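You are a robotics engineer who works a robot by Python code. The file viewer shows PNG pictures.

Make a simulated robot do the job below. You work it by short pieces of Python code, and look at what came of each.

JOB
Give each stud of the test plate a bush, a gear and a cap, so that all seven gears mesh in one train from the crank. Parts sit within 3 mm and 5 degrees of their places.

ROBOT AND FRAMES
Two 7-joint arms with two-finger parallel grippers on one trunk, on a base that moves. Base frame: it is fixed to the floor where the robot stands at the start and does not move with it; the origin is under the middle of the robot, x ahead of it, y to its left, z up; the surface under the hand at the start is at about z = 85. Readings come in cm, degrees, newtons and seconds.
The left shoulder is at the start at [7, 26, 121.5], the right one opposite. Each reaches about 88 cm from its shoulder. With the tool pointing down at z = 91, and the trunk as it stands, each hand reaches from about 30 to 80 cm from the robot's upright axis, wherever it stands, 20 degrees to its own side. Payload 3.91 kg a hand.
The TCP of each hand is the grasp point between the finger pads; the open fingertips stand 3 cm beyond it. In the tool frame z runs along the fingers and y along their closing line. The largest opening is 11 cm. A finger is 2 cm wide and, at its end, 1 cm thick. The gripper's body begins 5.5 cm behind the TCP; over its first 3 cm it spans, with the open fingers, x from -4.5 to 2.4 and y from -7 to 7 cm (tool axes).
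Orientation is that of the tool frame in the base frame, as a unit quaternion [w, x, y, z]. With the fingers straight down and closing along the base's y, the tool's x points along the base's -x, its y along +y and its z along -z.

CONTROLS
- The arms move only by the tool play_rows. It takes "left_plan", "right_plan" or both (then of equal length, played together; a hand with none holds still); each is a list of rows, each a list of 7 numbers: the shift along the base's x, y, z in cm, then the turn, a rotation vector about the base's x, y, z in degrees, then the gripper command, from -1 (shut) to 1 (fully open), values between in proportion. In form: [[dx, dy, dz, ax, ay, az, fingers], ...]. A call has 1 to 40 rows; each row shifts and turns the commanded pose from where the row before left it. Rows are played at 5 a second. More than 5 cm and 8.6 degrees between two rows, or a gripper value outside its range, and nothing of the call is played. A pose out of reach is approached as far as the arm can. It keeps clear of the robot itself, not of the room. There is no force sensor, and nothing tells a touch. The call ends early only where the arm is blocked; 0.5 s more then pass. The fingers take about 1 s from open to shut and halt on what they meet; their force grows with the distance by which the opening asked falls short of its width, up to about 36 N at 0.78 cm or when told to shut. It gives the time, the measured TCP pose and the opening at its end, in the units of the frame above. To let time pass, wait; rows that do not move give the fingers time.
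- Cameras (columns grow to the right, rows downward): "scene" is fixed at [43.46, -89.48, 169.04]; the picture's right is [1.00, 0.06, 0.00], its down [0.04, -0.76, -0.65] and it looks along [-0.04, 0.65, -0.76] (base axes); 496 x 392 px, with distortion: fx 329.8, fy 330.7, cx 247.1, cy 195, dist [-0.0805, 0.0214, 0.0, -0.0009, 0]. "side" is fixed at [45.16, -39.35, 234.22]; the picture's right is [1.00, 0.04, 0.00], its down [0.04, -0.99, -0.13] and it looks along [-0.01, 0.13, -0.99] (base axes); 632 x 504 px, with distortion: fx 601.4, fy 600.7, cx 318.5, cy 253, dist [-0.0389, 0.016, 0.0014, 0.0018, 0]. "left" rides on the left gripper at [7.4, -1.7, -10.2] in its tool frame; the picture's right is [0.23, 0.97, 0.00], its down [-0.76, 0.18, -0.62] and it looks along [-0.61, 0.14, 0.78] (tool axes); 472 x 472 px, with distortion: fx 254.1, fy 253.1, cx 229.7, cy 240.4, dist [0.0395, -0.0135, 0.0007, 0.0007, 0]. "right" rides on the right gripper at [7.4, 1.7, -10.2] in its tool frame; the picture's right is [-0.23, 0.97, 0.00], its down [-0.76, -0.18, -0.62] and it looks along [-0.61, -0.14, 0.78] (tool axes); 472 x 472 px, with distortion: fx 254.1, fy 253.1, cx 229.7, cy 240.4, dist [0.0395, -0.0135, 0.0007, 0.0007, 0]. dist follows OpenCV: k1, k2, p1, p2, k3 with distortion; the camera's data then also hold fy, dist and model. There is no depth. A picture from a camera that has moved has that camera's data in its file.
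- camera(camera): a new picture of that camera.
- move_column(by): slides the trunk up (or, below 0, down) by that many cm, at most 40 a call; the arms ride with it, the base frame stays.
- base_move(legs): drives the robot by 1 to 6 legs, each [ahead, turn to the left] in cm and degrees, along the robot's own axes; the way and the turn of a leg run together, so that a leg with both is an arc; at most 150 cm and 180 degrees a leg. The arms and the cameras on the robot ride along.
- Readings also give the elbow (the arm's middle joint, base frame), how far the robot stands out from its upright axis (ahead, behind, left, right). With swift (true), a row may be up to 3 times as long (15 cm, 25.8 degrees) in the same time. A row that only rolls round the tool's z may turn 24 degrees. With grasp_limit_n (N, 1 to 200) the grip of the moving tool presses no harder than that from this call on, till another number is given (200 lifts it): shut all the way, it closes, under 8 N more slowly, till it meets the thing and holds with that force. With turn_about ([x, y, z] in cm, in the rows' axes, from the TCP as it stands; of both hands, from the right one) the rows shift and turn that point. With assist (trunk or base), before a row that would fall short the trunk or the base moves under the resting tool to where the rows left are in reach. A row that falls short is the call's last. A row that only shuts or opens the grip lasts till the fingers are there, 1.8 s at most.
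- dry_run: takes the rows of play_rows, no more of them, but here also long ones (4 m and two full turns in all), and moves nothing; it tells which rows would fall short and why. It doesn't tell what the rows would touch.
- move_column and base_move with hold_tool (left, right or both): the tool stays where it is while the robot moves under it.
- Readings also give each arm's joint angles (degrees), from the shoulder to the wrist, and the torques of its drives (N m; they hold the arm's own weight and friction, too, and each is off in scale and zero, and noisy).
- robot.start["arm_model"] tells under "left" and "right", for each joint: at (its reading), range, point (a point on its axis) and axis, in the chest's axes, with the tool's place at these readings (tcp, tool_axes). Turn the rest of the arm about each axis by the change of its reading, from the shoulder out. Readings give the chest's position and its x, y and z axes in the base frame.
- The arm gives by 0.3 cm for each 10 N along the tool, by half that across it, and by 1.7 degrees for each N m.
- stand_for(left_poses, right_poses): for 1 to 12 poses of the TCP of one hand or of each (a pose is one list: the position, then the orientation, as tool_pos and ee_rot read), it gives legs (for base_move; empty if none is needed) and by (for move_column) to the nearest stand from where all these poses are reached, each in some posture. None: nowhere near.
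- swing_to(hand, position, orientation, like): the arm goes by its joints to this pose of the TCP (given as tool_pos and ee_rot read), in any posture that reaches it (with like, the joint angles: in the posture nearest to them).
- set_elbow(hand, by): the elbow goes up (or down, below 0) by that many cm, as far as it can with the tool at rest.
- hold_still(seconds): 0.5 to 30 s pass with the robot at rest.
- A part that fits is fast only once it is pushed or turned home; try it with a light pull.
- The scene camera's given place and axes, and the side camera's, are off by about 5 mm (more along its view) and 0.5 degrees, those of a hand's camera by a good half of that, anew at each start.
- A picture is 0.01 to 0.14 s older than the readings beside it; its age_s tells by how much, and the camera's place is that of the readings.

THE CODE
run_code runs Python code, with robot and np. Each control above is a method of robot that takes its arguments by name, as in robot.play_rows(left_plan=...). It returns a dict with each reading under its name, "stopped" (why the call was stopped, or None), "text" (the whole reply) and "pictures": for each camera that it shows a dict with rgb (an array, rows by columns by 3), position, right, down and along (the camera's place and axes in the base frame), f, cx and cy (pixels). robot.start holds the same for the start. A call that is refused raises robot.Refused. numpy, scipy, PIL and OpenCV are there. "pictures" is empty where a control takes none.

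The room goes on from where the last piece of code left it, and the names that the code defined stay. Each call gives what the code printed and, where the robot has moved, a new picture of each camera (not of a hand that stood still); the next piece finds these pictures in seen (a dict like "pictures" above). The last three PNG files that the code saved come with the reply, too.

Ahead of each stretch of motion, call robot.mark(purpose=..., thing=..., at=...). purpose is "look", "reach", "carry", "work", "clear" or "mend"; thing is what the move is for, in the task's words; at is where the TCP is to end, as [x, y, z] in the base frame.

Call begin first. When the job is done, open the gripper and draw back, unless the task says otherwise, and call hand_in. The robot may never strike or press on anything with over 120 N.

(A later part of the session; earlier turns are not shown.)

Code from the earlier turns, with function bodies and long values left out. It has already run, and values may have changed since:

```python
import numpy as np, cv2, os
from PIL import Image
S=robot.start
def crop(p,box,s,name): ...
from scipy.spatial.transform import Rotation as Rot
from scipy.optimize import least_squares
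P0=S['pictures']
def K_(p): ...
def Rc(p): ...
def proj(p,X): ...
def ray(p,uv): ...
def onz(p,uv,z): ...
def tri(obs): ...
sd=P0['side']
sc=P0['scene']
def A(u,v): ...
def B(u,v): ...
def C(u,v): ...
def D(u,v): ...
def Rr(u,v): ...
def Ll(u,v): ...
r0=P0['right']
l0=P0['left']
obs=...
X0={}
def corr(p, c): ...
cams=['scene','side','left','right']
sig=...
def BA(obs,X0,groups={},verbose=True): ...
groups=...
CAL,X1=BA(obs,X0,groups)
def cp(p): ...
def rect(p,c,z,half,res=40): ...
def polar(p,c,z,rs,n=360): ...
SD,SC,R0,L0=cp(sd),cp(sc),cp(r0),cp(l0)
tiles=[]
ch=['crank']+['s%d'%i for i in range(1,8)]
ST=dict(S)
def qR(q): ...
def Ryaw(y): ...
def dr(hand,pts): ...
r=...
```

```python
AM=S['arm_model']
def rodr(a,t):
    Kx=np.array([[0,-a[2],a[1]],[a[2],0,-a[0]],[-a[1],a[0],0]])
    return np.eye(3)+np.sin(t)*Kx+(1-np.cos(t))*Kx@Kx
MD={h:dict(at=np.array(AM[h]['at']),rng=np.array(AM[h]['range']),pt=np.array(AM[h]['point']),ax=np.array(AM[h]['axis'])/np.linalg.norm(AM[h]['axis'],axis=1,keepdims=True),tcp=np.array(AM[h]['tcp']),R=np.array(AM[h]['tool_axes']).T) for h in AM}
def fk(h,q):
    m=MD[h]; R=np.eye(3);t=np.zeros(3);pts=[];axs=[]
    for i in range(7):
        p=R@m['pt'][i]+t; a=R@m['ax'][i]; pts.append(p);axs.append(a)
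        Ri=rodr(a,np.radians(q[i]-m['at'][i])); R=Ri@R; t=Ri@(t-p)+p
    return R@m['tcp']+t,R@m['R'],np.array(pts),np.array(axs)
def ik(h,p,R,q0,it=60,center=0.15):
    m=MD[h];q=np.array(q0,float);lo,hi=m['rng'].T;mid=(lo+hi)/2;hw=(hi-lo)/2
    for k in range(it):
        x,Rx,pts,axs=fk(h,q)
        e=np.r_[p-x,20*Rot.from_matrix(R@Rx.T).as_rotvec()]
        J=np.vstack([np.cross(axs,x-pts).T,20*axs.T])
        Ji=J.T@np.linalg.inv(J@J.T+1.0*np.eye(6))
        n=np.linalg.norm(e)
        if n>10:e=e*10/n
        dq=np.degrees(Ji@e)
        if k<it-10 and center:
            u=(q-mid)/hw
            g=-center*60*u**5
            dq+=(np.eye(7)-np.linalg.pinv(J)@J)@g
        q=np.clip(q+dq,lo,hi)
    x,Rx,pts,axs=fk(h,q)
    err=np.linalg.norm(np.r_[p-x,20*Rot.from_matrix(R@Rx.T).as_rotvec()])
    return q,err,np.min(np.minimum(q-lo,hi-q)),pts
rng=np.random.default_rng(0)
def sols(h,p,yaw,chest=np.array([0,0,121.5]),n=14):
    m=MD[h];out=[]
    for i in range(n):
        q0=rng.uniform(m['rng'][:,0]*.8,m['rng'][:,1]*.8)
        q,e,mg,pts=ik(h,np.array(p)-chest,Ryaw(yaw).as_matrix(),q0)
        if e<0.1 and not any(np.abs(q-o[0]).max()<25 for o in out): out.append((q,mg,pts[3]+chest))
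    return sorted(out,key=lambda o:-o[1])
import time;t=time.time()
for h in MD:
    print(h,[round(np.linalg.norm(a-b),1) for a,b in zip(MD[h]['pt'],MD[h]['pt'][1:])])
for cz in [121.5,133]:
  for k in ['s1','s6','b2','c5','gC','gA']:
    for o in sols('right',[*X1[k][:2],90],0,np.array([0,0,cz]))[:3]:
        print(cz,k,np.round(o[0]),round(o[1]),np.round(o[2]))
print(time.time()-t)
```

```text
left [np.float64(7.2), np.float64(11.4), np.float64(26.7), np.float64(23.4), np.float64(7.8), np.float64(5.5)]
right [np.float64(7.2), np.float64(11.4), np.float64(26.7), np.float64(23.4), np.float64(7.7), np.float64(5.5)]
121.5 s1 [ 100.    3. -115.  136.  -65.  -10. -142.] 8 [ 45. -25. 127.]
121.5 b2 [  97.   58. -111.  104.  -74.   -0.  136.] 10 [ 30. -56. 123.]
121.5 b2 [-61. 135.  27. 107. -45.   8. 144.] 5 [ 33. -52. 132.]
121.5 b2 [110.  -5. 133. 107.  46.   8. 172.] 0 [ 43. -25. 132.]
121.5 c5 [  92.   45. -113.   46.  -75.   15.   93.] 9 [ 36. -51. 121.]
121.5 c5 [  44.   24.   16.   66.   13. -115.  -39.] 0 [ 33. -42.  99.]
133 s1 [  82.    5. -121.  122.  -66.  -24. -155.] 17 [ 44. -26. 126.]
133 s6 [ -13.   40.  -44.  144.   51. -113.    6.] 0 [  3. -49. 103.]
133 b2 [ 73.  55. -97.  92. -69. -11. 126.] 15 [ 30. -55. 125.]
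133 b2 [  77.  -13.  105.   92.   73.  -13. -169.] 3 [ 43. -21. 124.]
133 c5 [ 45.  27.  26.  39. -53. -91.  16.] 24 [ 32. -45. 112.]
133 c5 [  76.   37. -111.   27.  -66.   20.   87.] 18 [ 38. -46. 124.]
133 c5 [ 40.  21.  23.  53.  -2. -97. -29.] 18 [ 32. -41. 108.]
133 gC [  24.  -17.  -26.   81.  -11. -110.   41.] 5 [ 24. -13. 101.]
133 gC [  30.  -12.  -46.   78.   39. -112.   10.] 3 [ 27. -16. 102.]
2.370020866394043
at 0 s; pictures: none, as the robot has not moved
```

```python
names=['s%d'%i for i in range(1,8)]+['b%d'%i for i in range(1,8)]+['g'+a for a in 'ABCDEFG']+['c%d'%i for i in range(1,8)]
def best(h,p,cz,yaw=0,hd=0,bx=0):
    Rh=Rot.from_euler('z',-hd,degrees=True)
    pp=Rh.apply(np.array(p)-[bx,0,cz]); R=(Rh*Ryaw(yaw)).as_matrix()
    res=[]
    for q0 in ([20,20,0,90,0,-80,0],[20,10,-50,100,30,-80,0],[20,10,50,100,-30,-80,0]):
        q,e,mg,pts=ik(h,pp,R,q0,it=80)
        res.append((e>0.1,-mg,e,q,pts[3]+[bx,0,cz]))
    res.sort(key=lambda r:r[:3]); return res[0]
for cz in [134,138,142]:
    print('cz',cz)
    for k in names:
        s=k+': '
        for h in ['right','left']:
            if h=='left' and X1[k][1]<-34: continue
            bad,mg,e,q,el=best(h,[*X1[k][:2],89],cz)
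            s+=(f'{h} short {e:.1f} ' if bad else f'{h} m{-mg:.0f} {np.round(q).astype(int).tolist()} el{np.round(el).astype(int).tolist()} ')+' | '
        print(s)
```

```text
cz 134
s1: right short 1.6  | left m1 [11, -11, -57, 98, 8, -114, 51] el[16, 16, 98]  | 
s2: right short 1.4  | left m1 [9, -13, -64, 98, 6, -114, 59] el[14, 15, 98]  | 
s3: right short 1.2  | left m3 [14, -20, -69, 85, 19, -110, 52] el[17, 10, 101]  | 
s4: right m1 [1, 34, -61, 137, 45, -114, 23] el[9, -45, 101]  | left short 0.9  | 
s5: right m0 [-5, 33, -48, 136, 47, -115, 9] el[6, -45, 101]  | left short 8.4  | 
s6: right m4 [-14, 39, -44, 140, 54, -110, 2] el[2, -48, 104]  | left short 15.0  | 
s7: right m0 [-19, 29, -19, 136, 50, -115, -18] el[-1, -43, 101]  | left short 24.0  | 
b1: right short 1.4  | 
b2: right m2 [16, 7, 20, 96, 3, -113, -24] el[20, -32, 99]  | 
b3: right m8 [22, 18, 31, 79, 9, -107, -44] el[23, -39, 102]  | 
b4: right m1 [10, 12, 55, 98, -4, -114, -52] el[15, -36, 98]  | 
b5: right m5 [23, -1, -2, 87, -1, -110, 3] el[25, -25, 100]  | left short 25.5  | 
b6: right m4 [47, -19, -18, 39, -37, -89, 64] el[35, -13, 112]  | left m10 [35, -13, -21, 63, 9, -100, 15] el[30, 16, 106]  | 
b7: right short 12.2  | left m14 [36, -6, -3, 63, -18, -101, 24] el[32, 22, 106]  | 
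gA: right short 10.6  | left m4 [21, -3, -13, 90, 4, -111, 9] el[23, 23, 100]  | 
gB: right m6 [22, -17, -53, 80, 25, -108, 30] el[22, -12, 102]  | left short 0.7  | 
gC: right m8 [26, -14, -38, 78, 19, -107, 22] el[25, -15, 102]  | left m6 [22, -10, -30, 85, 7, -109, 24] el[23, 18, 101]  | 
gD: right m7 [56, -16, -15, 24, -23, -80, 44] el[39, -15, 116]  | left short 0.5  | 
gE: right m7 [25, -6, -14, 83, 2, -108, 14] el[26, -21, 101]  | left short 6.3  | 
gF: right short 0.2  | left short 18.4  | 
gG: right short 1.6  | 
c1: right short 1.5  | left short 18.2  | 
c2: right m0 [13, 3, 7, 102, 3, -115, -10] el[18, -28, 98]  | left short 34.0  | 
c3: right m5 [21, 6, 12, 88, 3, -110, -16] el[23, -30, 100]  | 
c4: right m13 [32, 14, 18, 67, 9, -102, -32] el[29, -36, 105]  | 
c5: right m27 [43, 27, 24, 39, -44, -88, 9] el[32, -44, 112]  | 
c6: right m8 [20, 21, 39, 79, 10, -107, -52] el[21, -41, 102]  | 
c7: right short 16.7  | left short 4.2  | 
cz 138
s1: right m4 [-3, 3, -36, 115, 1, -111, 34] el[7, -26, 100]  | left m8 [8, -11, -54, 93, -1, -107, 55] el[14, 16, 102]  | 
s2: right m5 [-11, 7, -33, 123, -2, -110, 35] el[2, -29, 100]  | left m8 [6, -13, -60, 92, -2, -107, 63] el[13, 15, 102]  | 
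s3: right m6 [-14, 7, -23, 125, 3, -109, 22] el[1, -30, 101]  | left m3 [12, -20, -68, 79, 20, -103, 50] el[15, 11, 104]  | 
s4: right m8 [-22, 9, -19, 130, 4, -107, 17] el[-4, -31, 102]  | left short 0.2  | 
s5: right m8 [-21, 8, -12, 130, 10, -107, 4] el[-4, -31, 102]  | left short 8.2  | 
s6: right m11 [-22, 27, -29, 133, 48, -104, -9] el[-3, -42, 105]  | left short 15.1  | 
s7: right m8 [-23, 4, 6, 129, 20, -107, -24] el[-5, -29, 102]  | left short 24.7  | 
b1: right m5 [-1, 1, 15, 111, 3, -110, -18] el[10, -27, 100]  | 
b2: right m9 [15, 6, 22, 91, -1, -106, -22] el[19, -31, 102]  | 
b3: right m15 [22, 16, 32, 73, 9, -100, -44] el[23, -38, 106]  | 
b4: right m8 [10, 11, 57, 92, -10, -107, -48] el[15, -36, 102]  | 
b5: right m12 [22, 0, -5, 81, 8, -103, -2] el[24, -25, 104]  | left short 24.2  | 
b6: right m4 [49, -19, -24, 29, -31, -78, 60] el[35, -12, 117]  | left m11 [37, -12, -14, 53, -31, -91, 49] el[32, 18, 110]  | 
b7: right short 10.9  | left m19 [38, -4, -4, 54, -30, -92, 36] el[33, 23, 110]  | 
gA: right short 13.0  | left m11 [19, -4, -9, 84, -5, -104, 15] el[22, 23, 103]  | 
gB: right m5 [19, -18, -48, 75, 13, -101, 37] el[20, -12, 105]  | left m6 [7, -2, -27, 102, 5, -109, 22] el[14, 24, 101]  | 
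gC: right m8 [24, -15, -35, 72, 12, -100, 25] el[24, -15, 106]  | left m12 [21, -10, -32, 79, 16, -103, 18] el[23, 18, 104]  | 
gD: right short 0.6  | left short 2.3  | 
gE: right m13 [24, -7, -10, 77, -10, -102, 22] el[25, -21, 105]  | left short 8.9  | 
gF: right m7 [10, 0, -4, 98, 1, -108, 3] el[17, -26, 101]  | left short 20.2  | 
gG: right m4 [-6, -2, 54, 115, 10, -111, -63] el[5, -27, 100]  | 
c1: right m4 [-2, 2, -3, 112, 7, -111, -3] el[9, -27, 100]  | left short 18.8  | 
c2: right m7 [11, 1, 10, 96, -4, -108, -6] el[17, -27, 102]  | left short 36.0  | 
c3: right m11 [20, 5, 13, 83, -1, -104, -13] el[23, -30, 104]  | 
c4: right m22 [34, 17, 26, 55, -38, -93, 7] el[29, -38, 110]  | 
c5: right m32 [42, 25, 21, 36, -23, -83, -10] el[32, -43, 115]  | 
c6: right m15 [19, 19, 40, 73, 9, -100, -53] el[21, -40, 106]  | 
c7: right short 25.8  | left short 19.1  | 
cz 142
s1: right m12 [-6, 1, -31, 109, -8, -103, 39] el[6, -25, 104]  | left m13 [10, -10, -63, 85, 27, -100, 37] el[15, 17, 106]  | 
s2: right m13 [-13, 5, -29, 116, -10, -102, 39] el[1, -28, 105]  | left m11 [7, -12, -64, 86, 9, -100, 56] el[13, 16, 106]  | 
s3: right m13 [-16, 4, -18, 118, -6, -102, 24] el[-1, -28, 105]  | left m3 [10, -20, -63, 73, 4, -96, 60] el[15, 11, 108]  | 
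s4: right m16 [-24, 5, -13, 124, -5, -99, 19] el[-6, -29, 106]  | left m0 [9, -23, -68, 69, 1, -94, 69] el[13, 9, 109]  | 
s5: right m16 [-23, 3, -6, 123, 2, -99, 4] el[-5, -28, 106]  | left short 8.6  | 
s6: right m18 [-29, 1, 1, 126, 13, -97, -13] el[-9, -27, 107]  | left short 16.0  | 
s7: right m15 [-23, -3, 12, 122, 14, -100, -26] el[-5, -25, 106]  | left short 26.3  | 
b1: right m12 [-1, -2, 20, 104, -7, -103, -13] el[9, -26, 104]  | 
b2: right m16 [14, 5, 24, 84, -7, -99, -17] el[19, -31, 106]  | 
b3: right m24 [23, 20, 40, 61, -42, -91, -2] el[23, -41, 111]  | 
b4: right m15 [7, 12, 48, 86, 14, -100, -64] el[14, -36, 106]  | 
b5: right m19 [22, -1, 3, 73, -24, -96, 21] el[24, -25, 108]  | left short 23.7  | 
b6: right short 2.4  | left m13 [41, -10, -20, 40, -35, -80, 56] el[33, 19, 116]  | 
b7: right short 12.9  | left m21 [40, -2, -10, 42, -33, -81, 41] el[34, 24, 115]  | 
gA: right short 17.1  | left m18 [19, -4, -13, 77, 7, -97, 6] el[22, 23, 107]  | 
gB: right m5 [18, -18, -44, 68, 4, -94, 44] el[20, -12, 109]  | left m13 [5, -3, -22, 96, -6, -102, 28] el[13, 23, 105]  | 
gC: right m9 [25, -14, -26, 63, -28, -92, 58] el[25, -15, 110]  | left m12 [20, -11, -29, 73, 8, -95, 22] el[22, 18, 108]  | 
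gD: right short 2.5  | left short 21.1  | 
gE: right m17 [25, -6, -8, 68, -24, -94, 34] el[25, -22, 109]  | left short 12.1  | 
gF: right m14 [9, 1, -7, 92, 10, -101, -3] el[16, -26, 105]  | left short 24.0  | 
gG: right m12 [-4, -5, 57, 109, 4, -103, -61] el[6, -26, 104]  | 
c1: right m12 [-3, -1, 2, 106, -3, -103, 1] el[8, -26, 104]  | left short 20.7  | 
c2: right m14 [10, 2, 7, 90, 4, -101, -11] el[17, -28, 105]  | left short 33.3  | 
c3: right m19 [21, 5, 20, 74, -28, -96, 7] el[23, -30, 108]  | 
c4: right m33 [35, 20, 19, 45, -38, -82, 11] el[29, -40, 115]  | 
c5: right m20 [46, 23, 21, 22, 0, -72, -30] el[34, -42, 120]  | 
c6: right m25 [20, 23, 48, 60, -44, -90, -8] el[21, -43, 111]  | 
c7: right short 30.6  | left short 21.4  |
at 0 s; pictures: none, as the robot has not moved
```

```python
q0=MD['right']['at']
for zt in [104,110]:
    bad,mg,e,q1,el=best('right',[38.65,-35.47,zt],140)
    print(zt,bad,-mg,np.round(q1),el)
    for t in np.linspace(0,1,9):
        x,R,pts,_=fk('right',q0+(q1-q0)*t)
        print('  ',np.round(x+[0,0,140]),np.round(R[:,2],2),np.round(pts[3]+[0,0,140]))
def pose(p,y=0):
    q=Ryaw(y).as_quat(); return [float(a) for a in p]+[float(q[3]),float(q[0]),float(q[1]),float(q[2])]
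for ks in [['s1','s2','s3','s4','s5','s6','s7','b1','b4','c5','gB','gC'],['gD','s7']]:
    print(robot.stand_for(right_poses=[pose([*X1[k][:2],89.5]) for k in ks])['text'])
for ks in [['s1','s2','b6','b7','gA'],['c7','s1']]:
    print(robot.stand_for(left_poses=[pose([*X1[k][:2],89.5]) for k in ks])['text'])
```

```text
104 True 0.0 [   9.    7.   11.  128.    7. -115.  -17.] [ 15.72180847 -31.43811143 103.46057335]
   [ 38. -44. 134.] [ 0. -0. -1.] [ 15. -50. 168.]
   [ 44. -44. 132.] [ 0.37  0.17 -0.92] [ 13. -57. 161.]
   [ 50. -44. 131.] [ 0.69  0.25 -0.68] [ 11. -62. 151.]
   [ 54. -46. 132.] [ 0.91  0.17 -0.38] [ 10. -64. 141.]
   [ 55. -49. 132.] [ 0.98 -0.05 -0.17] [ 10. -62. 130.]
   [ 55. -53. 129.] [ 0.93 -0.33 -0.16] [ 11. -58. 120.]
   [ 52. -53. 122.] [ 0.79 -0.5  -0.36] [ 12. -51. 112.]
   [ 49. -48. 113.] [ 0.6  -0.44 -0.67] [ 14. -42. 106.]
   [ 46. -38. 107.] [ 0.38 -0.12 -0.92] [ 16. -31. 103.]
110 True 0.0 [  30.   49.  -41.  138.   65. -115.  -12.] [ 22.11310929 -53.40625289 118.53276638]
   [ 38. -44. 134.] [ 0. -0. -1.] [ 15. -50. 168.]
   [ 44. -44. 132.] [ 0.39  0.15 -0.91] [ 12. -55. 163.]
   [ 50. -44. 134.] [ 0.72  0.25 -0.65] [ 10. -60. 157.]
   [ 53. -44. 137.] [ 0.93  0.2  -0.3 ] [  9. -63. 150.]
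   [ 54. -47. 139.] [ 1.    0.   -0.03] [ 10. -64. 143.]
   [ 54. -50. 138.] [ 0.96 -0.27  0.03] [ 11. -63. 135.]
   [ 52. -51. 133.] [ 0.87 -0.46 -0.14] [ 14. -62. 129.]
   [ 51. -47. 125.] [ 0.77 -0.43 -0.47] [ 18. -58. 123.]
   [ 49. -38. 119.] [ 0.63 -0.14 -0.76] [ 22. -53. 119.]
legs: [[7.5, 0.0], [0.0, 15.0]]
by: 20.0
legs: [[0.0, -90.0], [-7.5, 0.0], [0.0, 120.0]]
by: 10.0
legs: [[0.0, -15.0]]
by: 0.0
legs: [[7.5, 0.0], [0.0, -15.0]]
by: 0.0
at 0 s; pictures: scene, side
```

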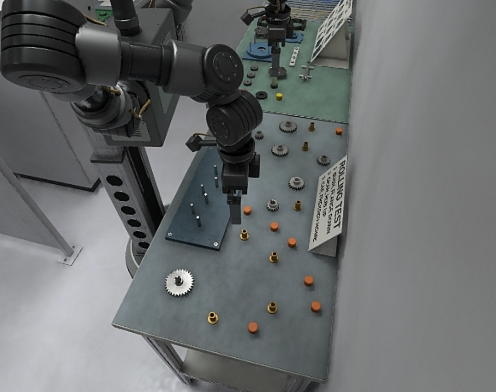

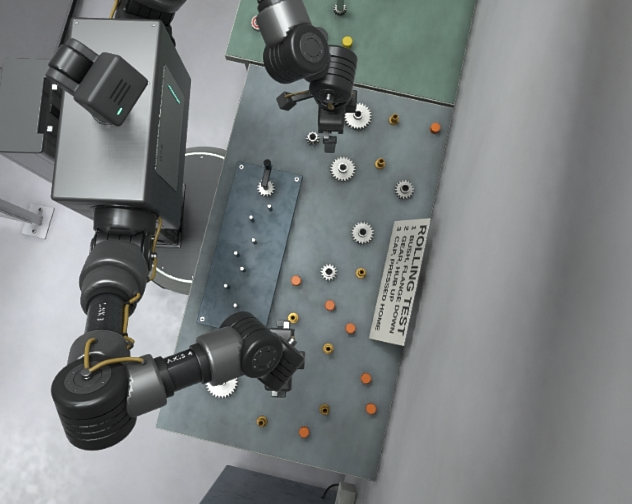

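```python
def ikfree(h,p,q0,it=90):
    # tool straight down, yaw free; maximise margin of joints 1..6
    m=MD[h];q=np.array(q0,float);lo,hi=m['rng'].T;mid=(lo+hi)/2;hw=(hi-lo)/2
    for k in range(it):
        x,Rx,pts,axs=fk(h,q)
        w=np.cross(Rx[:,2],[0,0,-1.])
        e=np.r_[p-x,20*w[:2]]
        J=np.vstack([np.cross(axs,x-pts).T,20*axs.T[:2]])[:,:6]
        n=np.linalg.norm(e)
        if n>10:e=e*10/n
        dq=np.degrees(J.T@np.linalg.solve(J@J.T+.5*np.eye(5),e))
        if k<it-10:
            g=(np.exp(-(q-lo)/10)-np.exp(-(hi-q)/10))[:6]; g=g/max(np.abs(g).max(),1e-3)*3
            dq+=(np.eye(6)-np.linalg.pinv(J)@J)@g
        q[:6]=np.clip(q[:6]+dq,lo[:6],hi[:6])
    q[6]=0
    x,Rx,pts,axs=fk(h,q)
    yaw=np.degrees(np.arctan2(-Rx[1,0],-Rx[0,0]))
    err=np.linalg.norm(np.r_[p-x,20*np.cross(Rx[:,2],[0,0,-1.])])
    return q,err,np.min(np.minimum(q-lo,hi-q)[:6]),pts,yaw
def table(h,ks,q0,czs,hd=0,bx=0):
    Rh=Rot.from_euler('z',-hd,degrees=True)
    for cz in czs:
        print(h,'cz',cz,'hd',hd,'bx',bx)
        for k in ks:
            s=k+': '
            for z in (89,97):
                q,e,mg,pts,yaw=ikfree(h,Rh.apply(np.array([*X1[k][:2],z])-[bx,0,cz]),q0)
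                s+=(f'short {e:.1f}' if e>.1 else f'm{mg:.0f} {np.round(q[:6]).astype(int).tolist()} yaw0 {yaw+hd:.0f} el{np.round(pts[3]+[0,0,cz]).astype(int).tolist()}')+' | '
            print(s)
ks=['s1','s2','s4','s6','s7','b1','b4','b5','b6','gG','c5','gB','gC','gD','gE']
table('right',ks,[82,15,-115,110,-66,-20,0],[128,135,142])
table('left',['s1','s2','s3','b6','b7','gA','c7'],[100,0,-115,100,-60,10,0],[128,135,142])
```

```text
right cz 128 hd 0 bx 0
s1: m16 [91, 2, -124, 128, -62, -19] yaw0 -149 el[45, -25, 127] | m8 [105, 1, -120, 136, -59, -10] yaw0 -142 el[44, -24, 136] | 
s2: m7 [89, 1, -127, 137, -63, -27] yaw0 -140 el[45, -24, 126] | short 1.5 | 
s4: short 2.8 | short 11.3 | 
s6: short 5.5 | short 15.0 | 
s7: short 1.6 | short 9.3 | 
b1: m21 [90, 54, -121, 122, -63, -16] yaw0 154 el[31, -55, 126] | m14 [106, 54, -126, 130, -67, -6] yaw0 161 el[31, -55, 133] | 
b4: m20 [78, 87, -105, 100, -64, -5] yaw0 102 el[12, -64, 126] | m3 [100, 91, -109, 106, -81, -3] yaw0 104 el[9, -64, 127] | 
b5: m24 [91, 25, -120, 88, -60, 2] yaw0 153 el[42, -40, 127] | m22 [103, 26, -123, 95, -62, 9] yaw0 158 el[42, -40, 134] | 
b6: m2 [85, -21, -126, 38, -63, 23] yaw0 156 el[41, -10, 123] | m5 [97, -18, -124, 51, -65, 27] yaw0 163 el[42, -12, 130] | 
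gG: m16 [65, 96, -102, 128, -59, -19] yaw0 117 el[6, -64, 128] | m8 [64, 101, -82, 136, -74, -9] yaw0 124 el[3, -64, 130] | 
c5: m22 [85, 42, -122, 42, -62, 22] yaw0 97 el[37, -49, 124] | m16 [98, 45, -127, 52, -68, 23] yaw0 100 el[36, -51, 130] | 
gB: m4 [87, -19, -114, 80, -67, 1] yaw0 -170 el[42, -11, 125] | m5 [100, -18, -112, 88, -65, 10] yaw0 -163 el[42, -11, 133] | 
gC: m14 [89, -9, -118, 78, -63, 5] yaw0 178 el[44, -18, 126] | m15 [101, -8, -118, 86, -61, 13] yaw0 -176 el[44, -18, 134] | 
gD: short 1.1 | m6 [94, -17, -136, 35, -61, 40] yaw0 151 el[43, -13, 128] | 
gE: m24 [91, 12, -120, 84, -60, 4] yaw0 162 el[45, -31, 127] | m24 [102, 13, -122, 91, -60, 11] yaw0 168 el[44, -32, 134] | 
right cz 135 hd 0 bx 0
s1: m21 [79, 4, -124, 118, -63, -26] yaw0 -159 el[44, -26, 126] | m15 [92, 2, -123, 129, -62, -18] yaw0 -148 el[45, -25, 135] | 
s2: m18 [77, 5, -127, 126, -65, -33] yaw0 -152 el[43, -27, 124] | m6 [91, 0, -127, 138, -63, -26] yaw0 -139 el[45, -24, 134] | 
s4: m8 [73, 20, -131, 136, -66, -44] yaw0 -157 el[41, -37, 122] | short 4.0 | 
s6: m5 [68, 42, -127, 139, -64, -49] yaw0 -179 el[34, -49, 122] | short 6.8 | 
s7: m10 [67, 56, -119, 134, -60, -42] yaw0 161 el[28, -56, 124] | short 2.7 | 
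b1: m26 [76, 52, -116, 113, -58, -21] yaw0 146 el[31, -54, 128] | m20 [92, 54, -122, 123, -64, -15] yaw0 155 el[31, -55, 134] | 
b4: m32 [60, 82, -98, 93, -52, -6] yaw0 100 el[14, -63, 130] | m18 [81, 88, -106, 101, -66, -5] yaw0 102 el[11, -64, 133] | 
b5: m26 [81, 24, -117, 79, -58, -2] yaw0 146 el[42, -39, 128] | m24 [93, 26, -121, 89, -60, 3] yaw0 154 el[42, -40, 135] | 
b6: short 3.4 | m3 [87, -20, -125, 40, -64, 23] yaw0 157 el[42, -11, 131] | 
gG: m25 [46, 88, -97, 119, -43, -23] yaw0 110 el[10, -64, 132] | m15 [67, 97, -101, 129, -61, -18] yaw0 118 el[6, -64, 135] | 
c5: m21 [75, 34, -126, 27, -54, 31] yaw0 97 el[38, -45, 125] | m21 [87, 42, -122, 44, -63, 22] yaw0 98 el[37, -50, 132] | 
gB: m4 [75, -19, -113, 69, -68, -8] yaw0 180 el[40, -11, 125] | m4 [88, -19, -114, 82, -67, 2] yaw0 -169 el[42, -11, 133] | 
gC: m14 [78, -9, -116, 67, -63, -2] yaw0 169 el[43, -17, 126] | m15 [91, -8, -118, 79, -62, 6] yaw0 179 el[44, -18, 134] | 
gD: short 6.4 | m0 [85, -20, -147, 27, -52, 44] yaw0 155 el[42, -11, 130] | 
gE: m25 [81, 11, -118, 74, -59, -1] yaw0 155 el[44, -30, 128] | m24 [92, 12, -121, 85, -60, 5] yaw0 163 el[45, -31, 135] | 
right cz 142 hd 0 bx 0
s1: m22 [67, 7, -122, 106, -62, -31] yaw0 -173 el[41, -28, 126] | m21 [80, 4, -124, 119, -63, -25] yaw0 -158 el[44, -26, 134] | 
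s2: m20 [64, 10, -124, 114, -64, -38] yaw0 -168 el[40, -30, 124] | m16 [78, 4, -128, 128, -65, -32] yaw0 -150 el[44, -26, 133] | 
s4: m22 [60, 27, -123, 122, -62, -47] yaw0 -179 el[36, -41, 123] | m6 [75, 19, -132, 138, -67, -43] yaw0 -155 el[42, -36, 130] | 
s6: m19 [51, 47, -114, 125, -56, -50] yaw0 158 el[28, -52, 124] | m3 [70, 41, -129, 141, -65, -48] yaw0 -176 el[35, -49, 130] | 
s7: m23 [50, 56, -107, 121, -52, -44] yaw0 144 el[24, -56, 126] | m8 [70, 55, -121, 136, -61, -41] yaw0 163 el[29, -56, 132] | 
b1: m31 [63, 50, -109, 101, -53, -24] yaw0 136 el[30, -53, 129] | m25 [78, 53, -116, 114, -59, -21] yaw0 147 el[31, -54, 135] | 
b4: m41 [46, 74, -93, 83, -43, -5] yaw0 96 el[16, -62, 133] | m31 [62, 82, -99, 94, -53, -6] yaw0 100 el[14, -63, 138] | 
b5: m28 [71, 21, -113, 66, -56, -5] yaw0 137 el[41, -37, 129] | m25 [83, 24, -118, 80, -59, -2] yaw0 147 el[42, -39, 136] | 
b6: short 6.2 | short 2.6 | 
gG: m36 [29, 81, -88, 108, -34, -24] yaw0 105 el[12, -63, 134] | m24 [49, 90, -98, 120, -45, -23] yaw0 111 el[9, -64, 139] | 
c5: short 2.7 | m23 [76, 36, -124, 30, -56, 28] yaw0 96 el[38, -46, 133] | 
gB: m4 [62, -19, -108, 54, -68, -17] yaw0 164 el[37, -11, 125] | m4 [76, -19, -113, 71, -68, -6] yaw0 -179 el[41, -11, 133] | 
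gC: m12 [66, -11, -111, 51, -63, -8] yaw0 155 el[40, -16, 126] | m14 [80, -9, -117, 69, -63, -1] yaw0 170 el[43, -17, 134] | 
gD: short 2.7 | short 6.6 | 
gE: m26 [71, 8, -114, 60, -58, -4] yaw0 145 el[42, -29, 128] | m25 [82, 11, -118, 76, -59, 0] yaw0 156 el[44, -31, 136] | 
left cz 128 hd 0 bx 0
s1: m3 [86, -20, -114, 100, -69, -7] yaw0 151 el[41, 11, 124] | m3 [100, -20, -109, 108, -66, 2] yaw0 143 el[41, 10, 133] | 
s2: short 1.5 | short 1.7 | 
s3: short 6.5 | short 6.5 | 
b6: m19 [88, -4, -121, 61, -62, 13] yaw0 -158 el[45, 21, 125] | m21 [99, -2, -122, 70, -62, 20] yaw0 -164 el[44, 22, 133] | 
b7: m23 [89, 9, -121, 62, -61, 13] yaw0 -147 el[45, 29, 126] | m22 [99, 10, -124, 70, -62, 19] yaw0 -152 el[44, 30, 132] | 
gA: m24 [92, 18, -121, 92, -60, 1] yaw0 -163 el[44, 35, 127] | m23 [103, 19, -122, 99, -61, 8] yaw0 -169 el[43, 36, 135] | 
c7: short 5.1 | short 9.1 | 
left cz 135 hd 0 bx 0
s1: m4 [74, -19, -116, 91, -70, -15] yaw0 160 el[40, 11, 124] | m3 [88, -20, -113, 102, -68, -6] yaw0 149 el[42, 10, 133] | 
s2: short 0.5 | short 1.5 | 
s3: short 6.0 | short 6.6 | 
b6: m16 [78, -7, -118, 47, -62, 9] yaw0 -149 el[43, 19, 126] | m20 [90, -3, -121, 62, -62, 14] yaw0 -159 el[45, 21, 133] | 
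b7: m24 [79, 6, -118, 49, -60, 10] yaw0 -139 el[44, 27, 126] | m23 [90, 9, -122, 63, -61, 14] yaw0 -147 el[45, 30, 134] | 
gA: m25 [81, 17, -118, 83, -59, -4] yaw0 -156 el[43, 34, 128] | m24 [93, 18, -121, 93, -60, 1] yaw0 -164 el[44, 35, 135] | 
c7: short 30.3 | short 16.6 | 
left cz 142 hd 0 bx 0
s1: m6 [61, -17, -114, 78, -69, -24] yaw0 174 el[37, 12, 124] | m4 [76, -19, -115, 92, -70, -14] yaw0 159 el[40, 11, 132] | 
s2: m2 [57, -21, -113, 76, -73, -28] yaw0 170 el[35, 10, 122] | short 0.7 | 
s3: short 4.4 | short 6.1 | 
b6: m8 [69, -15, -131, 26, -54, 19] yaw0 -145 el[40, 14, 127] | m17 [80, -6, -119, 50, -62, 9] yaw0 -150 el[43, 19, 134] | 
b7: m21 [70, -2, -125, 28, -55, 18] yaw0 -132 el[42, 22, 127] | m24 [81, 7, -119, 51, -60, 10] yaw0 -140 el[44, 28, 134] | 
gA: m27 [71, 15, -114, 70, -57, -8] yaw0 -147 el[42, 33, 129] | m25 [83, 17, -119, 84, -59, -4] yaw0 -158 el[43, 35, 136] | 
c7: short 18.5 | short 3.3 |
at 0 s; pictures: none, as the robot has not moved
```

```python
def sf(h,ps):
    r=robot.stand_for(**{h+'_poses':ps}); return r['text'].replace('\n',' ')
for k in ['gB','gC','gD','b6','gA','b7','c5','s4','s6','s1']:
    for y in [0,90]:
        print('right',k,y,sf('right',[pose([*X1[k][:2],z],y) for z in (89,95.5)]))
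for k in ['s1','s2','s3','s4','c7','b7','gD']:
    for y in [0,-90]:
        print('left',k,y,sf('left',[pose([*X1[k][:2],z],y) for z in (89,95.5)]))
```

```text
right gB 0 legs: [[0.0, -90.0], [-7.5, 0.0], [0.0, 105.0]] by: 0.0
right gB 90 legs: [[0.0, -90.0], [-7.5, 0.0], [0.0, 90.0]] by: 10.0
right gC 0 legs: [] by: 10.0
right gC 90 legs: [[0.0, 15.0]] by: 0.0
right gD 0 legs: [[0.0, -90.0], [-7.5, 0.0], [0.0, 105.0]] by: 0.0
right gD 90 legs: [[7.5, 0.0], [0.0, 15.0]] by: 0.0
right b6 0 legs: [[0.0, 15.0]] by: 0.0
right b6 90 legs: [[0.0, 15.0]] by: 0.0
right gA 0 legs: [[0.0, -63.4], [-16.77, 0.0], [0.0, 78.4]] by: 0.0
right gA 90 legs: [[0.0, -90.0], [-7.5, 0.0], [0.0, 105.0]] by: 0.0
right b7 0 legs: [[0.0, -90.0], [-7.5, 0.0], [0.0, 120.0]] by: 0.0
right b7 90 legs: [[0.0, -90.0], [-7.5, 0.0], [0.0, 120.0]] by: 0.0
right c5 0 legs: [[7.5, 0.0]] by: 0.0
right c5 90 legs: [[7.5, 0.0]] by: 0.0
right s4 0 legs: [] by: 20.0
right s4 90 legs: [] by: 20.0
right s6 0 legs: [] by: 20.0
right s6 90 legs: [] by: 20.0
right s1 0 legs: [] by: -20.0
right s1 90 legs: [] by: 0.0
left s1 0 legs: [] by: 0.0
left s1 -90 legs: [] by: 0.0
left s2 0 legs: [] by: -10.0
left s2 -90 legs: [[0.0, -15.0]] by: 0.0
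left s3 0 legs: [[0.0, -15.0]] by: 0.0
left s3 -90 legs: [[0.0, -15.0]] by: 0.0
left s4 0 legs: [[0.0, 45.0], [-10.61, 0.0], [0.0, -45.0]] by: 0.0
left s4 -90 legs: [[0.0, -90.0], [15.0, 0.0], [0.0, 90.0]] by: 0.0
left c7 0 legs: [[0.0, -26.6], [16.77, 0.0], [0.0, 26.6]] by: 0.0
left c7 -90 legs: [[0.0, -26.6], [16.77, 0.0], [0.0, 26.6]] by: 0.0
left b7 0 legs: [[7.5, 0.0]] by: 0.0
left b7 -90 legs: [[7.5, 0.0]] by: 0.0
left gD 0 legs: [[0.0, -45.0], [10.61, 0.0], [0.0, 45.0]] by: -10.0
left gD -90 legs: [[0.0, -45.0], [10.61, 0.0], [0.0, 45.0]] by: -10.0
at 0 s; pictures: scene, side
```

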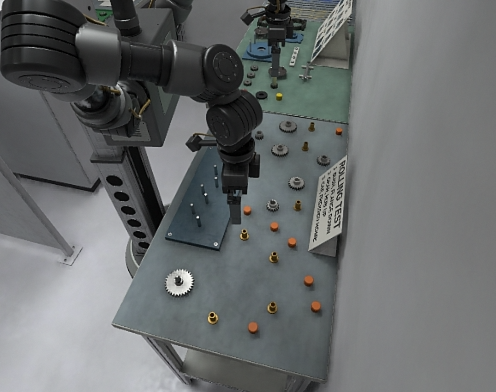

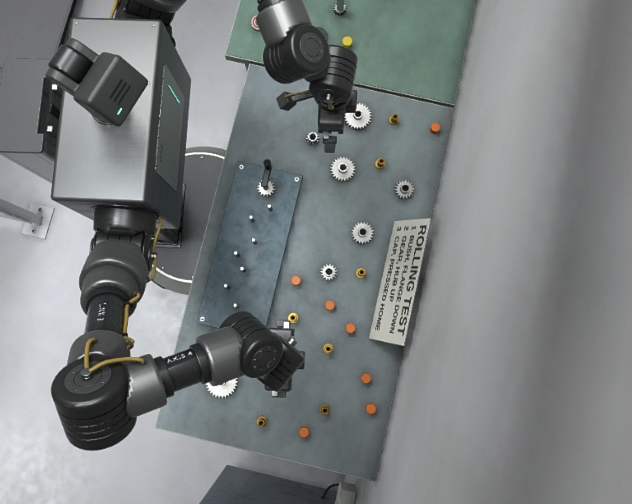

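```python
table('left',['s1','s2','s4','s6','s7','b6','b7','gA','gB','gC','gD','gE','gF','c7','c1','c2'],[80,10,-115,100,-60,-10,0],[142],hd=-40)
table('right',['s3','gG'],[60,30,-115,100,-60,-10,0],[142],hd=-40)
for nm,o in {'signTopNear':[(SD,B(1018,383)),(SC,C(966,532))],'signTopFar':[(SD,A(1001,553)),(SC,C(988,221))],'signBotNear':[(SD,B(878,352)),(SC,C(833,602))],'signBotFar':[(SD,A(857,564)),(SC,C(876,308))],'tableCornerNearBack':[(SD,B(905,915)),(SC,C(903,1118))],'tableCornerNearFront':[(SD,B(25,708)),(SC,C(49,893))],'tableFarBack':[(SD,A(1094,105)),(SC,C(993,95))],'trunk':[(SD,(180,196)),(SC,(162,146))]}.items():
    print(nm,*tri(o))
crop(sd,(300,400,460,504),6,'a.png');crop(sc,(270,290,400,392),6,'b.png')
```

```text
left cz 142 hd -40 bx 0
s1: m22 [65, 15, -122, 112, -62, -36] yaw0 135 el[40, 33, 125] | m18 [79, 11, -126, 126, -64, -31] yaw0 118 el[44, 31, 133] | 
s2: m20 [65, 6, -123, 109, -64, -35] yaw0 127 el[41, 27, 125] | m19 [79, 1, -126, 123, -65, -28] yaw0 110 el[44, 24, 133] | 
s4: m17 [66, -6, -119, 94, -65, -26] yaw0 130 el[40, 20, 125] | m14 [79, -9, -121, 108, -65, -19] yaw0 115 el[43, 18, 134] | 
s6: m9 [63, -14, -113, 74, -68, -21] yaw0 -220 el[38, 14, 125] | m7 [77, -16, -116, 89, -68, -12] yaw0 125 el[41, 13, 133] | 
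s7: m6 [62, -17, -109, 59, -68, -17] yaw0 -208 el[38, 12, 125] | m6 [77, -17, -114, 76, -68, -7] yaw0 135 el[41, 12, 133] | 
b6: m32 [64, 53, -107, 91, -52, -16] yaw0 -165 el[29, 55, 130] | m26 [78, 57, -114, 104, -58, -14] yaw0 -174 el[29, 56, 136] | 
b7: m36 [56, 67, -100, 89, -48, -12] yaw0 -148 el[21, 60, 132] | m28 [72, 73, -108, 100, -56, -11] yaw0 -155 el[20, 61, 137] | 
gA: m38 [46, 71, -96, 106, -46, -25] yaw0 -156 el[18, 61, 131] | m25 [64, 77, -105, 119, -56, -23] yaw0 -165 el[17, 62, 136] | 
gB: m23 [49, 58, -106, 121, -51, -43] yaw0 -180 el[23, 57, 127] | m9 [69, 59, -119, 135, -60, -40] yaw0 -198 el[27, 57, 133] | 
gC: m30 [62, 50, -110, 107, -54, -28] yaw0 -181 el[30, 53, 128] | m24 [77, 52, -117, 119, -60, -25] yaw0 -193 el[32, 54, 135] | 
gD: m31 [68, 42, -109, 72, -53, -5] yaw0 -161 el[35, 49, 130] | m26 [81, 46, -115, 85, -58, -3] yaw0 -169 el[35, 51, 136] | 
gE: m29 [70, 27, -113, 78, -55, -11] yaw0 -182 el[40, 41, 129] | m25 [83, 29, -118, 91, -59, -7] yaw0 -192 el[41, 42, 136] | 
gF: m26 [71, 9, -115, 70, -58, -9] yaw0 -193 el[42, 29, 128] | m25 [83, 11, -119, 85, -59, -4] yaw0 -204 el[44, 31, 136] | 
c7: m34 [63, 55, -105, 59, -50, 5] yaw0 -138 el[28, 55, 130] | m27 [77, 62, -111, 73, -57, 3] yaw0 -143 el[26, 58, 136] | 
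c1: m24 [70, 2, -115, 74, -60, -13] yaw0 -203 el[42, 24, 128] | m24 [82, 2, -119, 88, -60, -7] yaw0 -216 el[44, 25, 135] | 
c2: m17 [69, -6, -115, 40, -60, 2] yaw0 -181 el[41, 19, 127] | m22 [81, -1, -118, 60, -61, 5] yaw0 -195 el[44, 22, 135] | 
right cz 142 hd -40 bx 0
s3: m12 [64, -11, -116, 84, -67, -23] yaw0 -213 el[39, -16, 125] | m9 [78, -14, -118, 98, -67, -15] yaw0 -198 el[42, -14, 133] | 
gG: m29 [70, 28, -113, 79, -55, -11] yaw0 102 el[39, -41, 129] | m25 [82, 30, -118, 92, -59, -8] yaw0 112 el[41, -43, 136] | 
signTopNear [ 64.49579644 -40.94682691  96.99785408] [array([-0., -0.]), array([0., 0.])]
signTopFar [ 69.79778639 -11.45663495  97.19753256] [array([0.3, 0.1]), array([-0.2, -0. ])]
signBotNear [ 57.51508889 -39.56583889  85.27845809] [array([-0.1, -0. ]), array([0.1, 0. ])]
signBotFar [ 62.8680497  -10.14251589  85.35731039] [array([0.2, 0. ]), array([-0.1, -0. ])]
tableCornerNearBack [ 60.2919902  -73.21226336  83.40460242] [array([-0.5, -0.2]), array([0.6, 0.1])]
tableCornerNearFront [  6.38334289 -63.4234391   84.13228206] [array([-0.4,  0.1]), array([ 0.4, -0.1])]
tableFarBack [77.56968584 21.05931284 84.84729229] [array([0.2, 0. ]), array([-0.1, -0. ])]
trunk [10.30790771 -8.51728669 95.59654473] [array([-2.9,  0.4]), array([2.1, 0. ])]
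at 0 s; pictures: a.png, b.png
```

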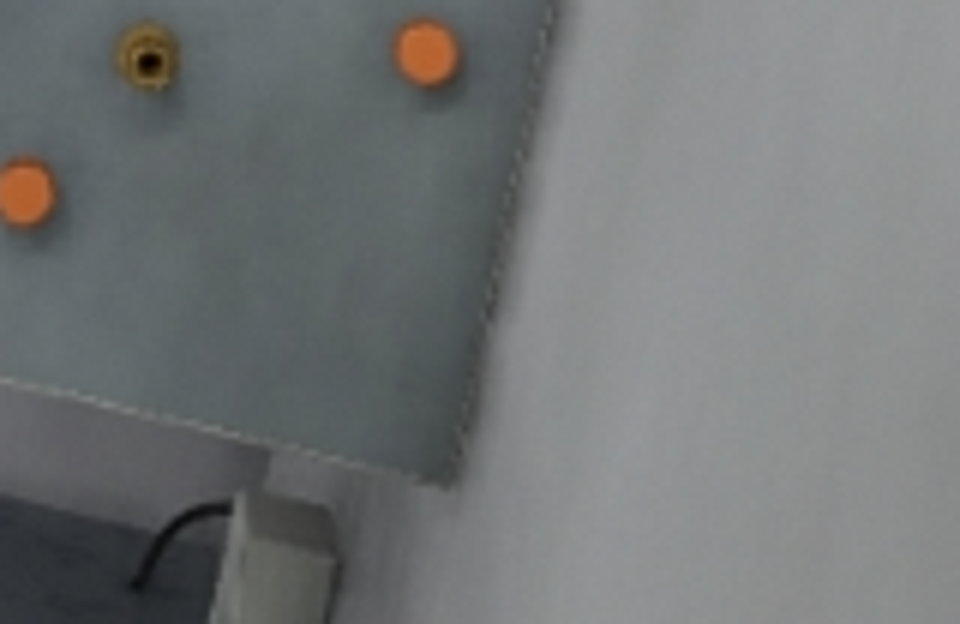

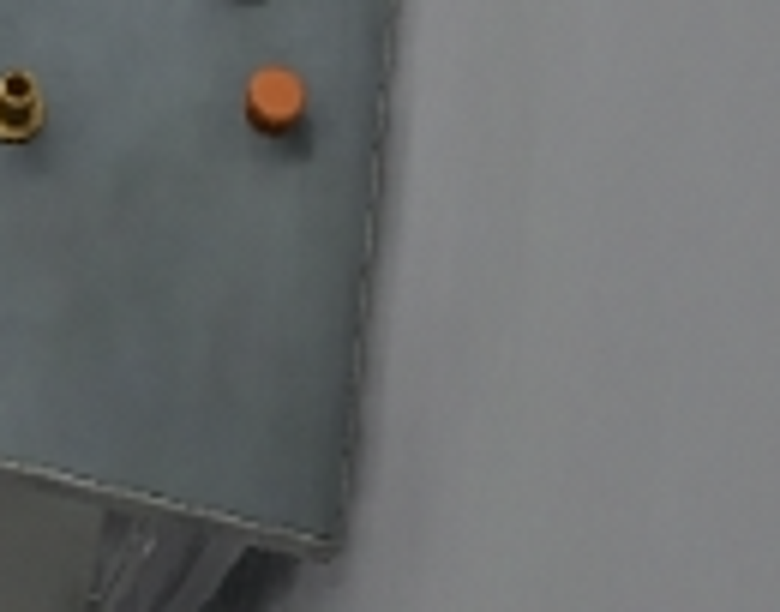

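```python
nrm=np.array([np.cos(np.radians(-10.3)),np.sin(np.radians(-10.3)),0])
print('wall foot',onz(SD,(344.7,476.7),0)[0]@nrm,'table back',np.array([77.57,21.06,0])@nrm, [round(X1[k]@nrm,1) for k in('c4','c5','c7','gD')])
def upd(r):
    for k,v in r.items():
        if k not in('pictures','text'): ST[k]=v
    return r
def show(h):
    R=qR(ST[h+'_ee_rot']); M=R.as_matrix()
    print(h,'t',ST['time_s'],'pos',ST[h+'_tool_pos'],'yaw %.2f'%np.degrees(np.arctan2(-M[1,0],-M[0,0])),'tilt',np.round(np.degrees(M[:2,2]),2),'w',ST[h+'_gripper_width'],'q',ST[h+'_joint angles'],'chest',ST['chest position'],'stop',ST.get('stopped'))
q,e,mg,pts,yaw0=ikfree('right',np.array([38.65,-35.47,100-142]),[70,50,-115,110,-58,-20,0])
q,e,mg,pts=ik('right',np.array([38.65,-35.47,100-142]),Ryaw(90).as_matrix(),q,center=0)
print(np.round(q),e)
for t in np.linspace(0,1,7):
    x,R,pts,_=fk('right',q0+(q-q0)*t); print('  ',np.round(x+[0,0,142]),np.round(R[:,2],2),np.round(pts[3]+[0,0,142]))
robot.mark(purpose='reach',thing='bush',at=[38.65,-35.47,100])
r=upd(robot.move_column(by=20.5)); print(r['text'])
qsw=q
```

```text
wall foot 72.68937176961977 table back 72.5543877421545 [np.float64(64.8), np.float64(67.6), np.float64(68.9), np.float64(64.5)]
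[  82.   54. -115.  118.  -63.  -19.   61.] 5.39019648358076e-14
   [ 38. -44. 136.] [ 0. -0. -1.] [ 15. -50. 170.]
   [ 35. -52. 131.] [ 0.12  0.09 -0.99] [  8. -57. 164.]
   [ 32. -54. 122.] [ 0.16  0.2  -0.97] [  5. -62. 154.]
   [ 32. -50. 112.] [ 0.12  0.29 -0.95] [  7. -64. 145.]
   [ 34. -43. 105.] [ 0.04  0.32 -0.95] [ 14. -63. 138.]
   [ 36. -37. 101.] [-0.03  0.23 -0.97] [ 22. -60. 135.]
   [ 39. -35. 100.] [-0.  0. -1.] [ 31. -55. 137.]
time_s: 3.1
left_tool_pos: [45.69, 2.79, 142.39]
left_ee_rot: [-0.001, 0.001, 1.0, 0.0]
left_gripper_width: 11.03
left_joint angles: [144.9, 1.5, -118.6, 97.1, -55.4, 51.3, -172.4]
left_joint torques: [15.69, 6.2, 5.55, -7.51, -0.05, 0.33, -0.12]
left_elbow: [29.91, 24.31, 171.81]
right_tool_pos: [38.19, -44.16, 136.16]
right_ee_rot: [0.0, 0.001, 1.0, 0.002]
right_gripper_width: 11.01
right_joint angles: [-9.1, 139.9, 8.4, 122.7, -54.7, 36.9, 142.9]
right_joint torques: [10.13, 11.69, 5.61, -3.95, -0.1, 0.07, -0.12]
right_elbow: [14.59, -49.98, 170.32]
trunk travel left (down, up): [-93.0, 1.0]
robot x, y, heading: [-0.09, -0.26, 0.0]
stands out: [50.4, 28.4, 32.9, 58.2]
chest position: [0.04, 0.03, 141.96]
chest axes: [[1.0, 0.0, -0.0004], [0.0, 1.0, 0.0004], [0.0004, -0.0004, 1.0]]
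at 3 s; pictures: scene, right, left, side
```

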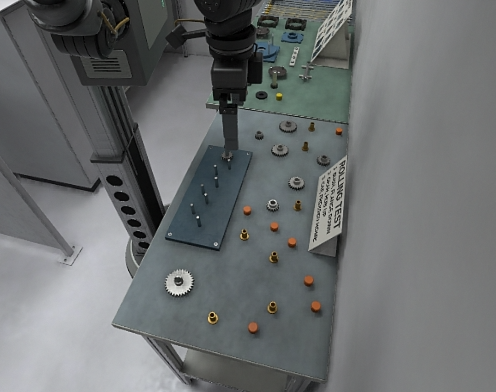

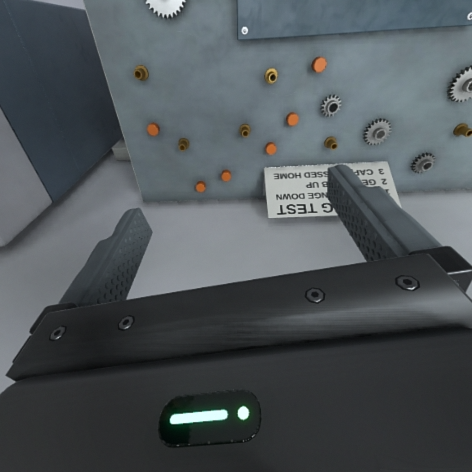

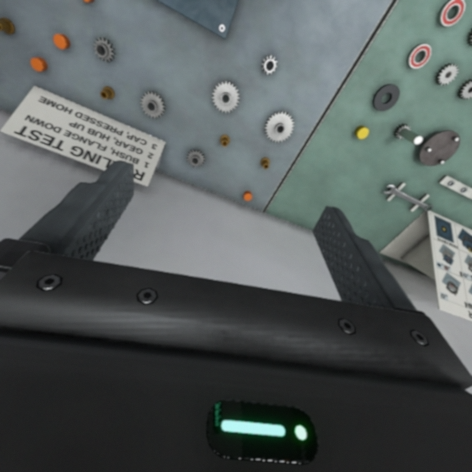

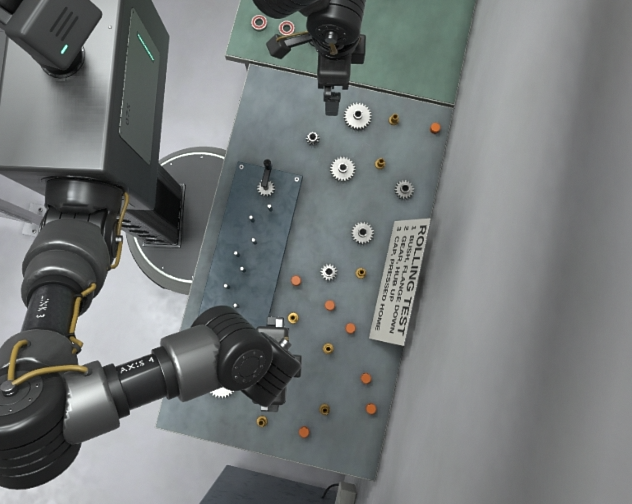

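```python
PICS={}
def keep(name,p,cam,**kw):
    p=dict(p); p['cam']=cam; p['name']=name
    if cam in('left','right'):
        p['tp']=np.array(ST[cam+'_tool_pos']); p['tq']=ST[cam+'_ee_rot']; p['w']=ST[cam+'_gripper_width']
    p.update(kw); PICS[name]=p; return p
for c in seen: keep('up_'+c,seen[c],c)
for c in('left','right'):
    p=PICS['up_'+c]; print(c,qR(p['tq']).inv().apply(p['position']-p['tp']))
ps=pose([38.65,-35.47,100],90)
r=upd(robot.swing_to(hand='right',position=ps[:3],orientation=ps[3:],like=[float(a) for a in qsw])); show('right'); print(r['text'][:200])
```

```text
left [  7.54736985  -1.65507737 -10.32492263]
right [  7.32374674   1.88674127 -10.34250652]
right t 7.0 pos [38.67, -35.61, 99.97] yaw 89.84 tilt [ 0.16 -0.16] w 11.01 q [83.8, 53.6, -117.9, 118.6, -62.1, -18.7, 61.4] chest [-0.1, -0.09, 141.75] stop None
time_s: 7.0
left_tool_pos: [45.73, 2.87, 142.57]
left_ee_rot: [0.0, 0.001, 1.0, 0.0]
left_gripper_width: 11.03
left_joint angles: [145.2, 1.3, -118.7, 96.6, -55.6, 51.8, -172.8]
left_joint torques: [1
at 7 s; pictures: scene, right, side
```

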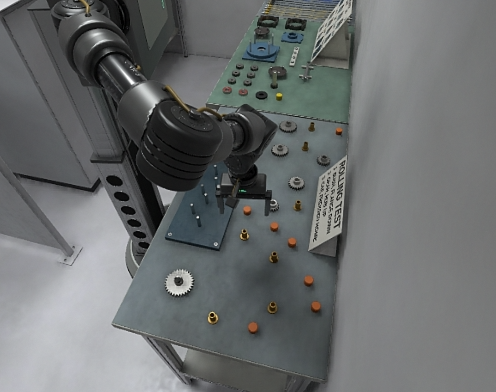

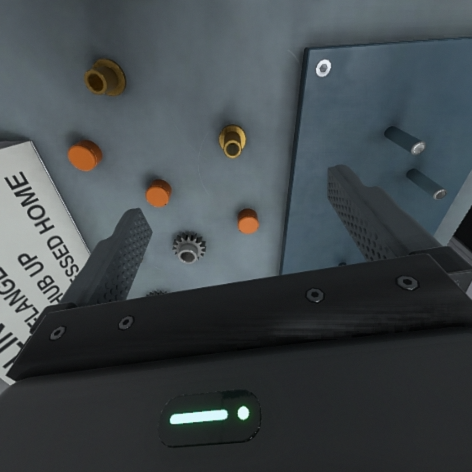

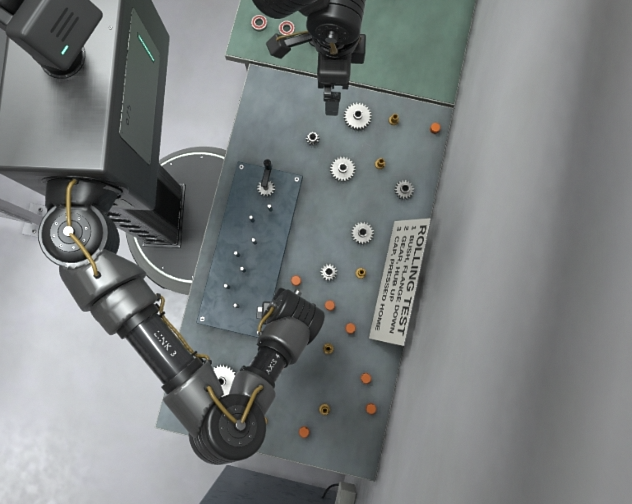

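```python
for c in seen: keep('sw_'+c,seen[c],c)
print(PICS['up_left']['position'],PICS['up_right']['position'],PICS['sw_right']['position'],Rc(PICS['sw_right']))
for k in P0: PICS['st_'+k]=P0[k]; P0[k]['name']='st_'+k
p=PICS['sw_right']
crop(p,(200,110,280,240),8,'a.png');crop(p,(370,110,460,210),8,'b.png');crop(p,(50,45,140,185),7,'c.png')
for k in ['b1','b2','c1','c2','c3','s7','s6','scrB','gF']: print(k,proj(cp(p),X1[k]))
```

```text
[ 38.16   1.15 152.73] [ 30.87 -42.3  146.51] [ 36.91 -42.76 110.4 ] [[-0.97346994  0.22878472 -0.00371744]
 [ 0.17700958  0.7632651   0.62136462]
 [ 0.14499613  0.60422176 -0.78351272]]
b1 [[229.34632366 149.94946211]]
b2 [[94.32822284 84.53634472]]
c1 [[245.08316003 224.09602185]]
c2 [[155.63071038 196.26217385]]
c3 [[ 81.33076792 158.3965499 ]]
s7 [[410.06868321 147.99143684]]
s6 [[431.90647305 192.31359264]]
scrB [[316.73441271  70.52907883]]
gF [[185.63721714 256.96195332]]
at 7 s; pictures: a.png, b.png, c.png
```

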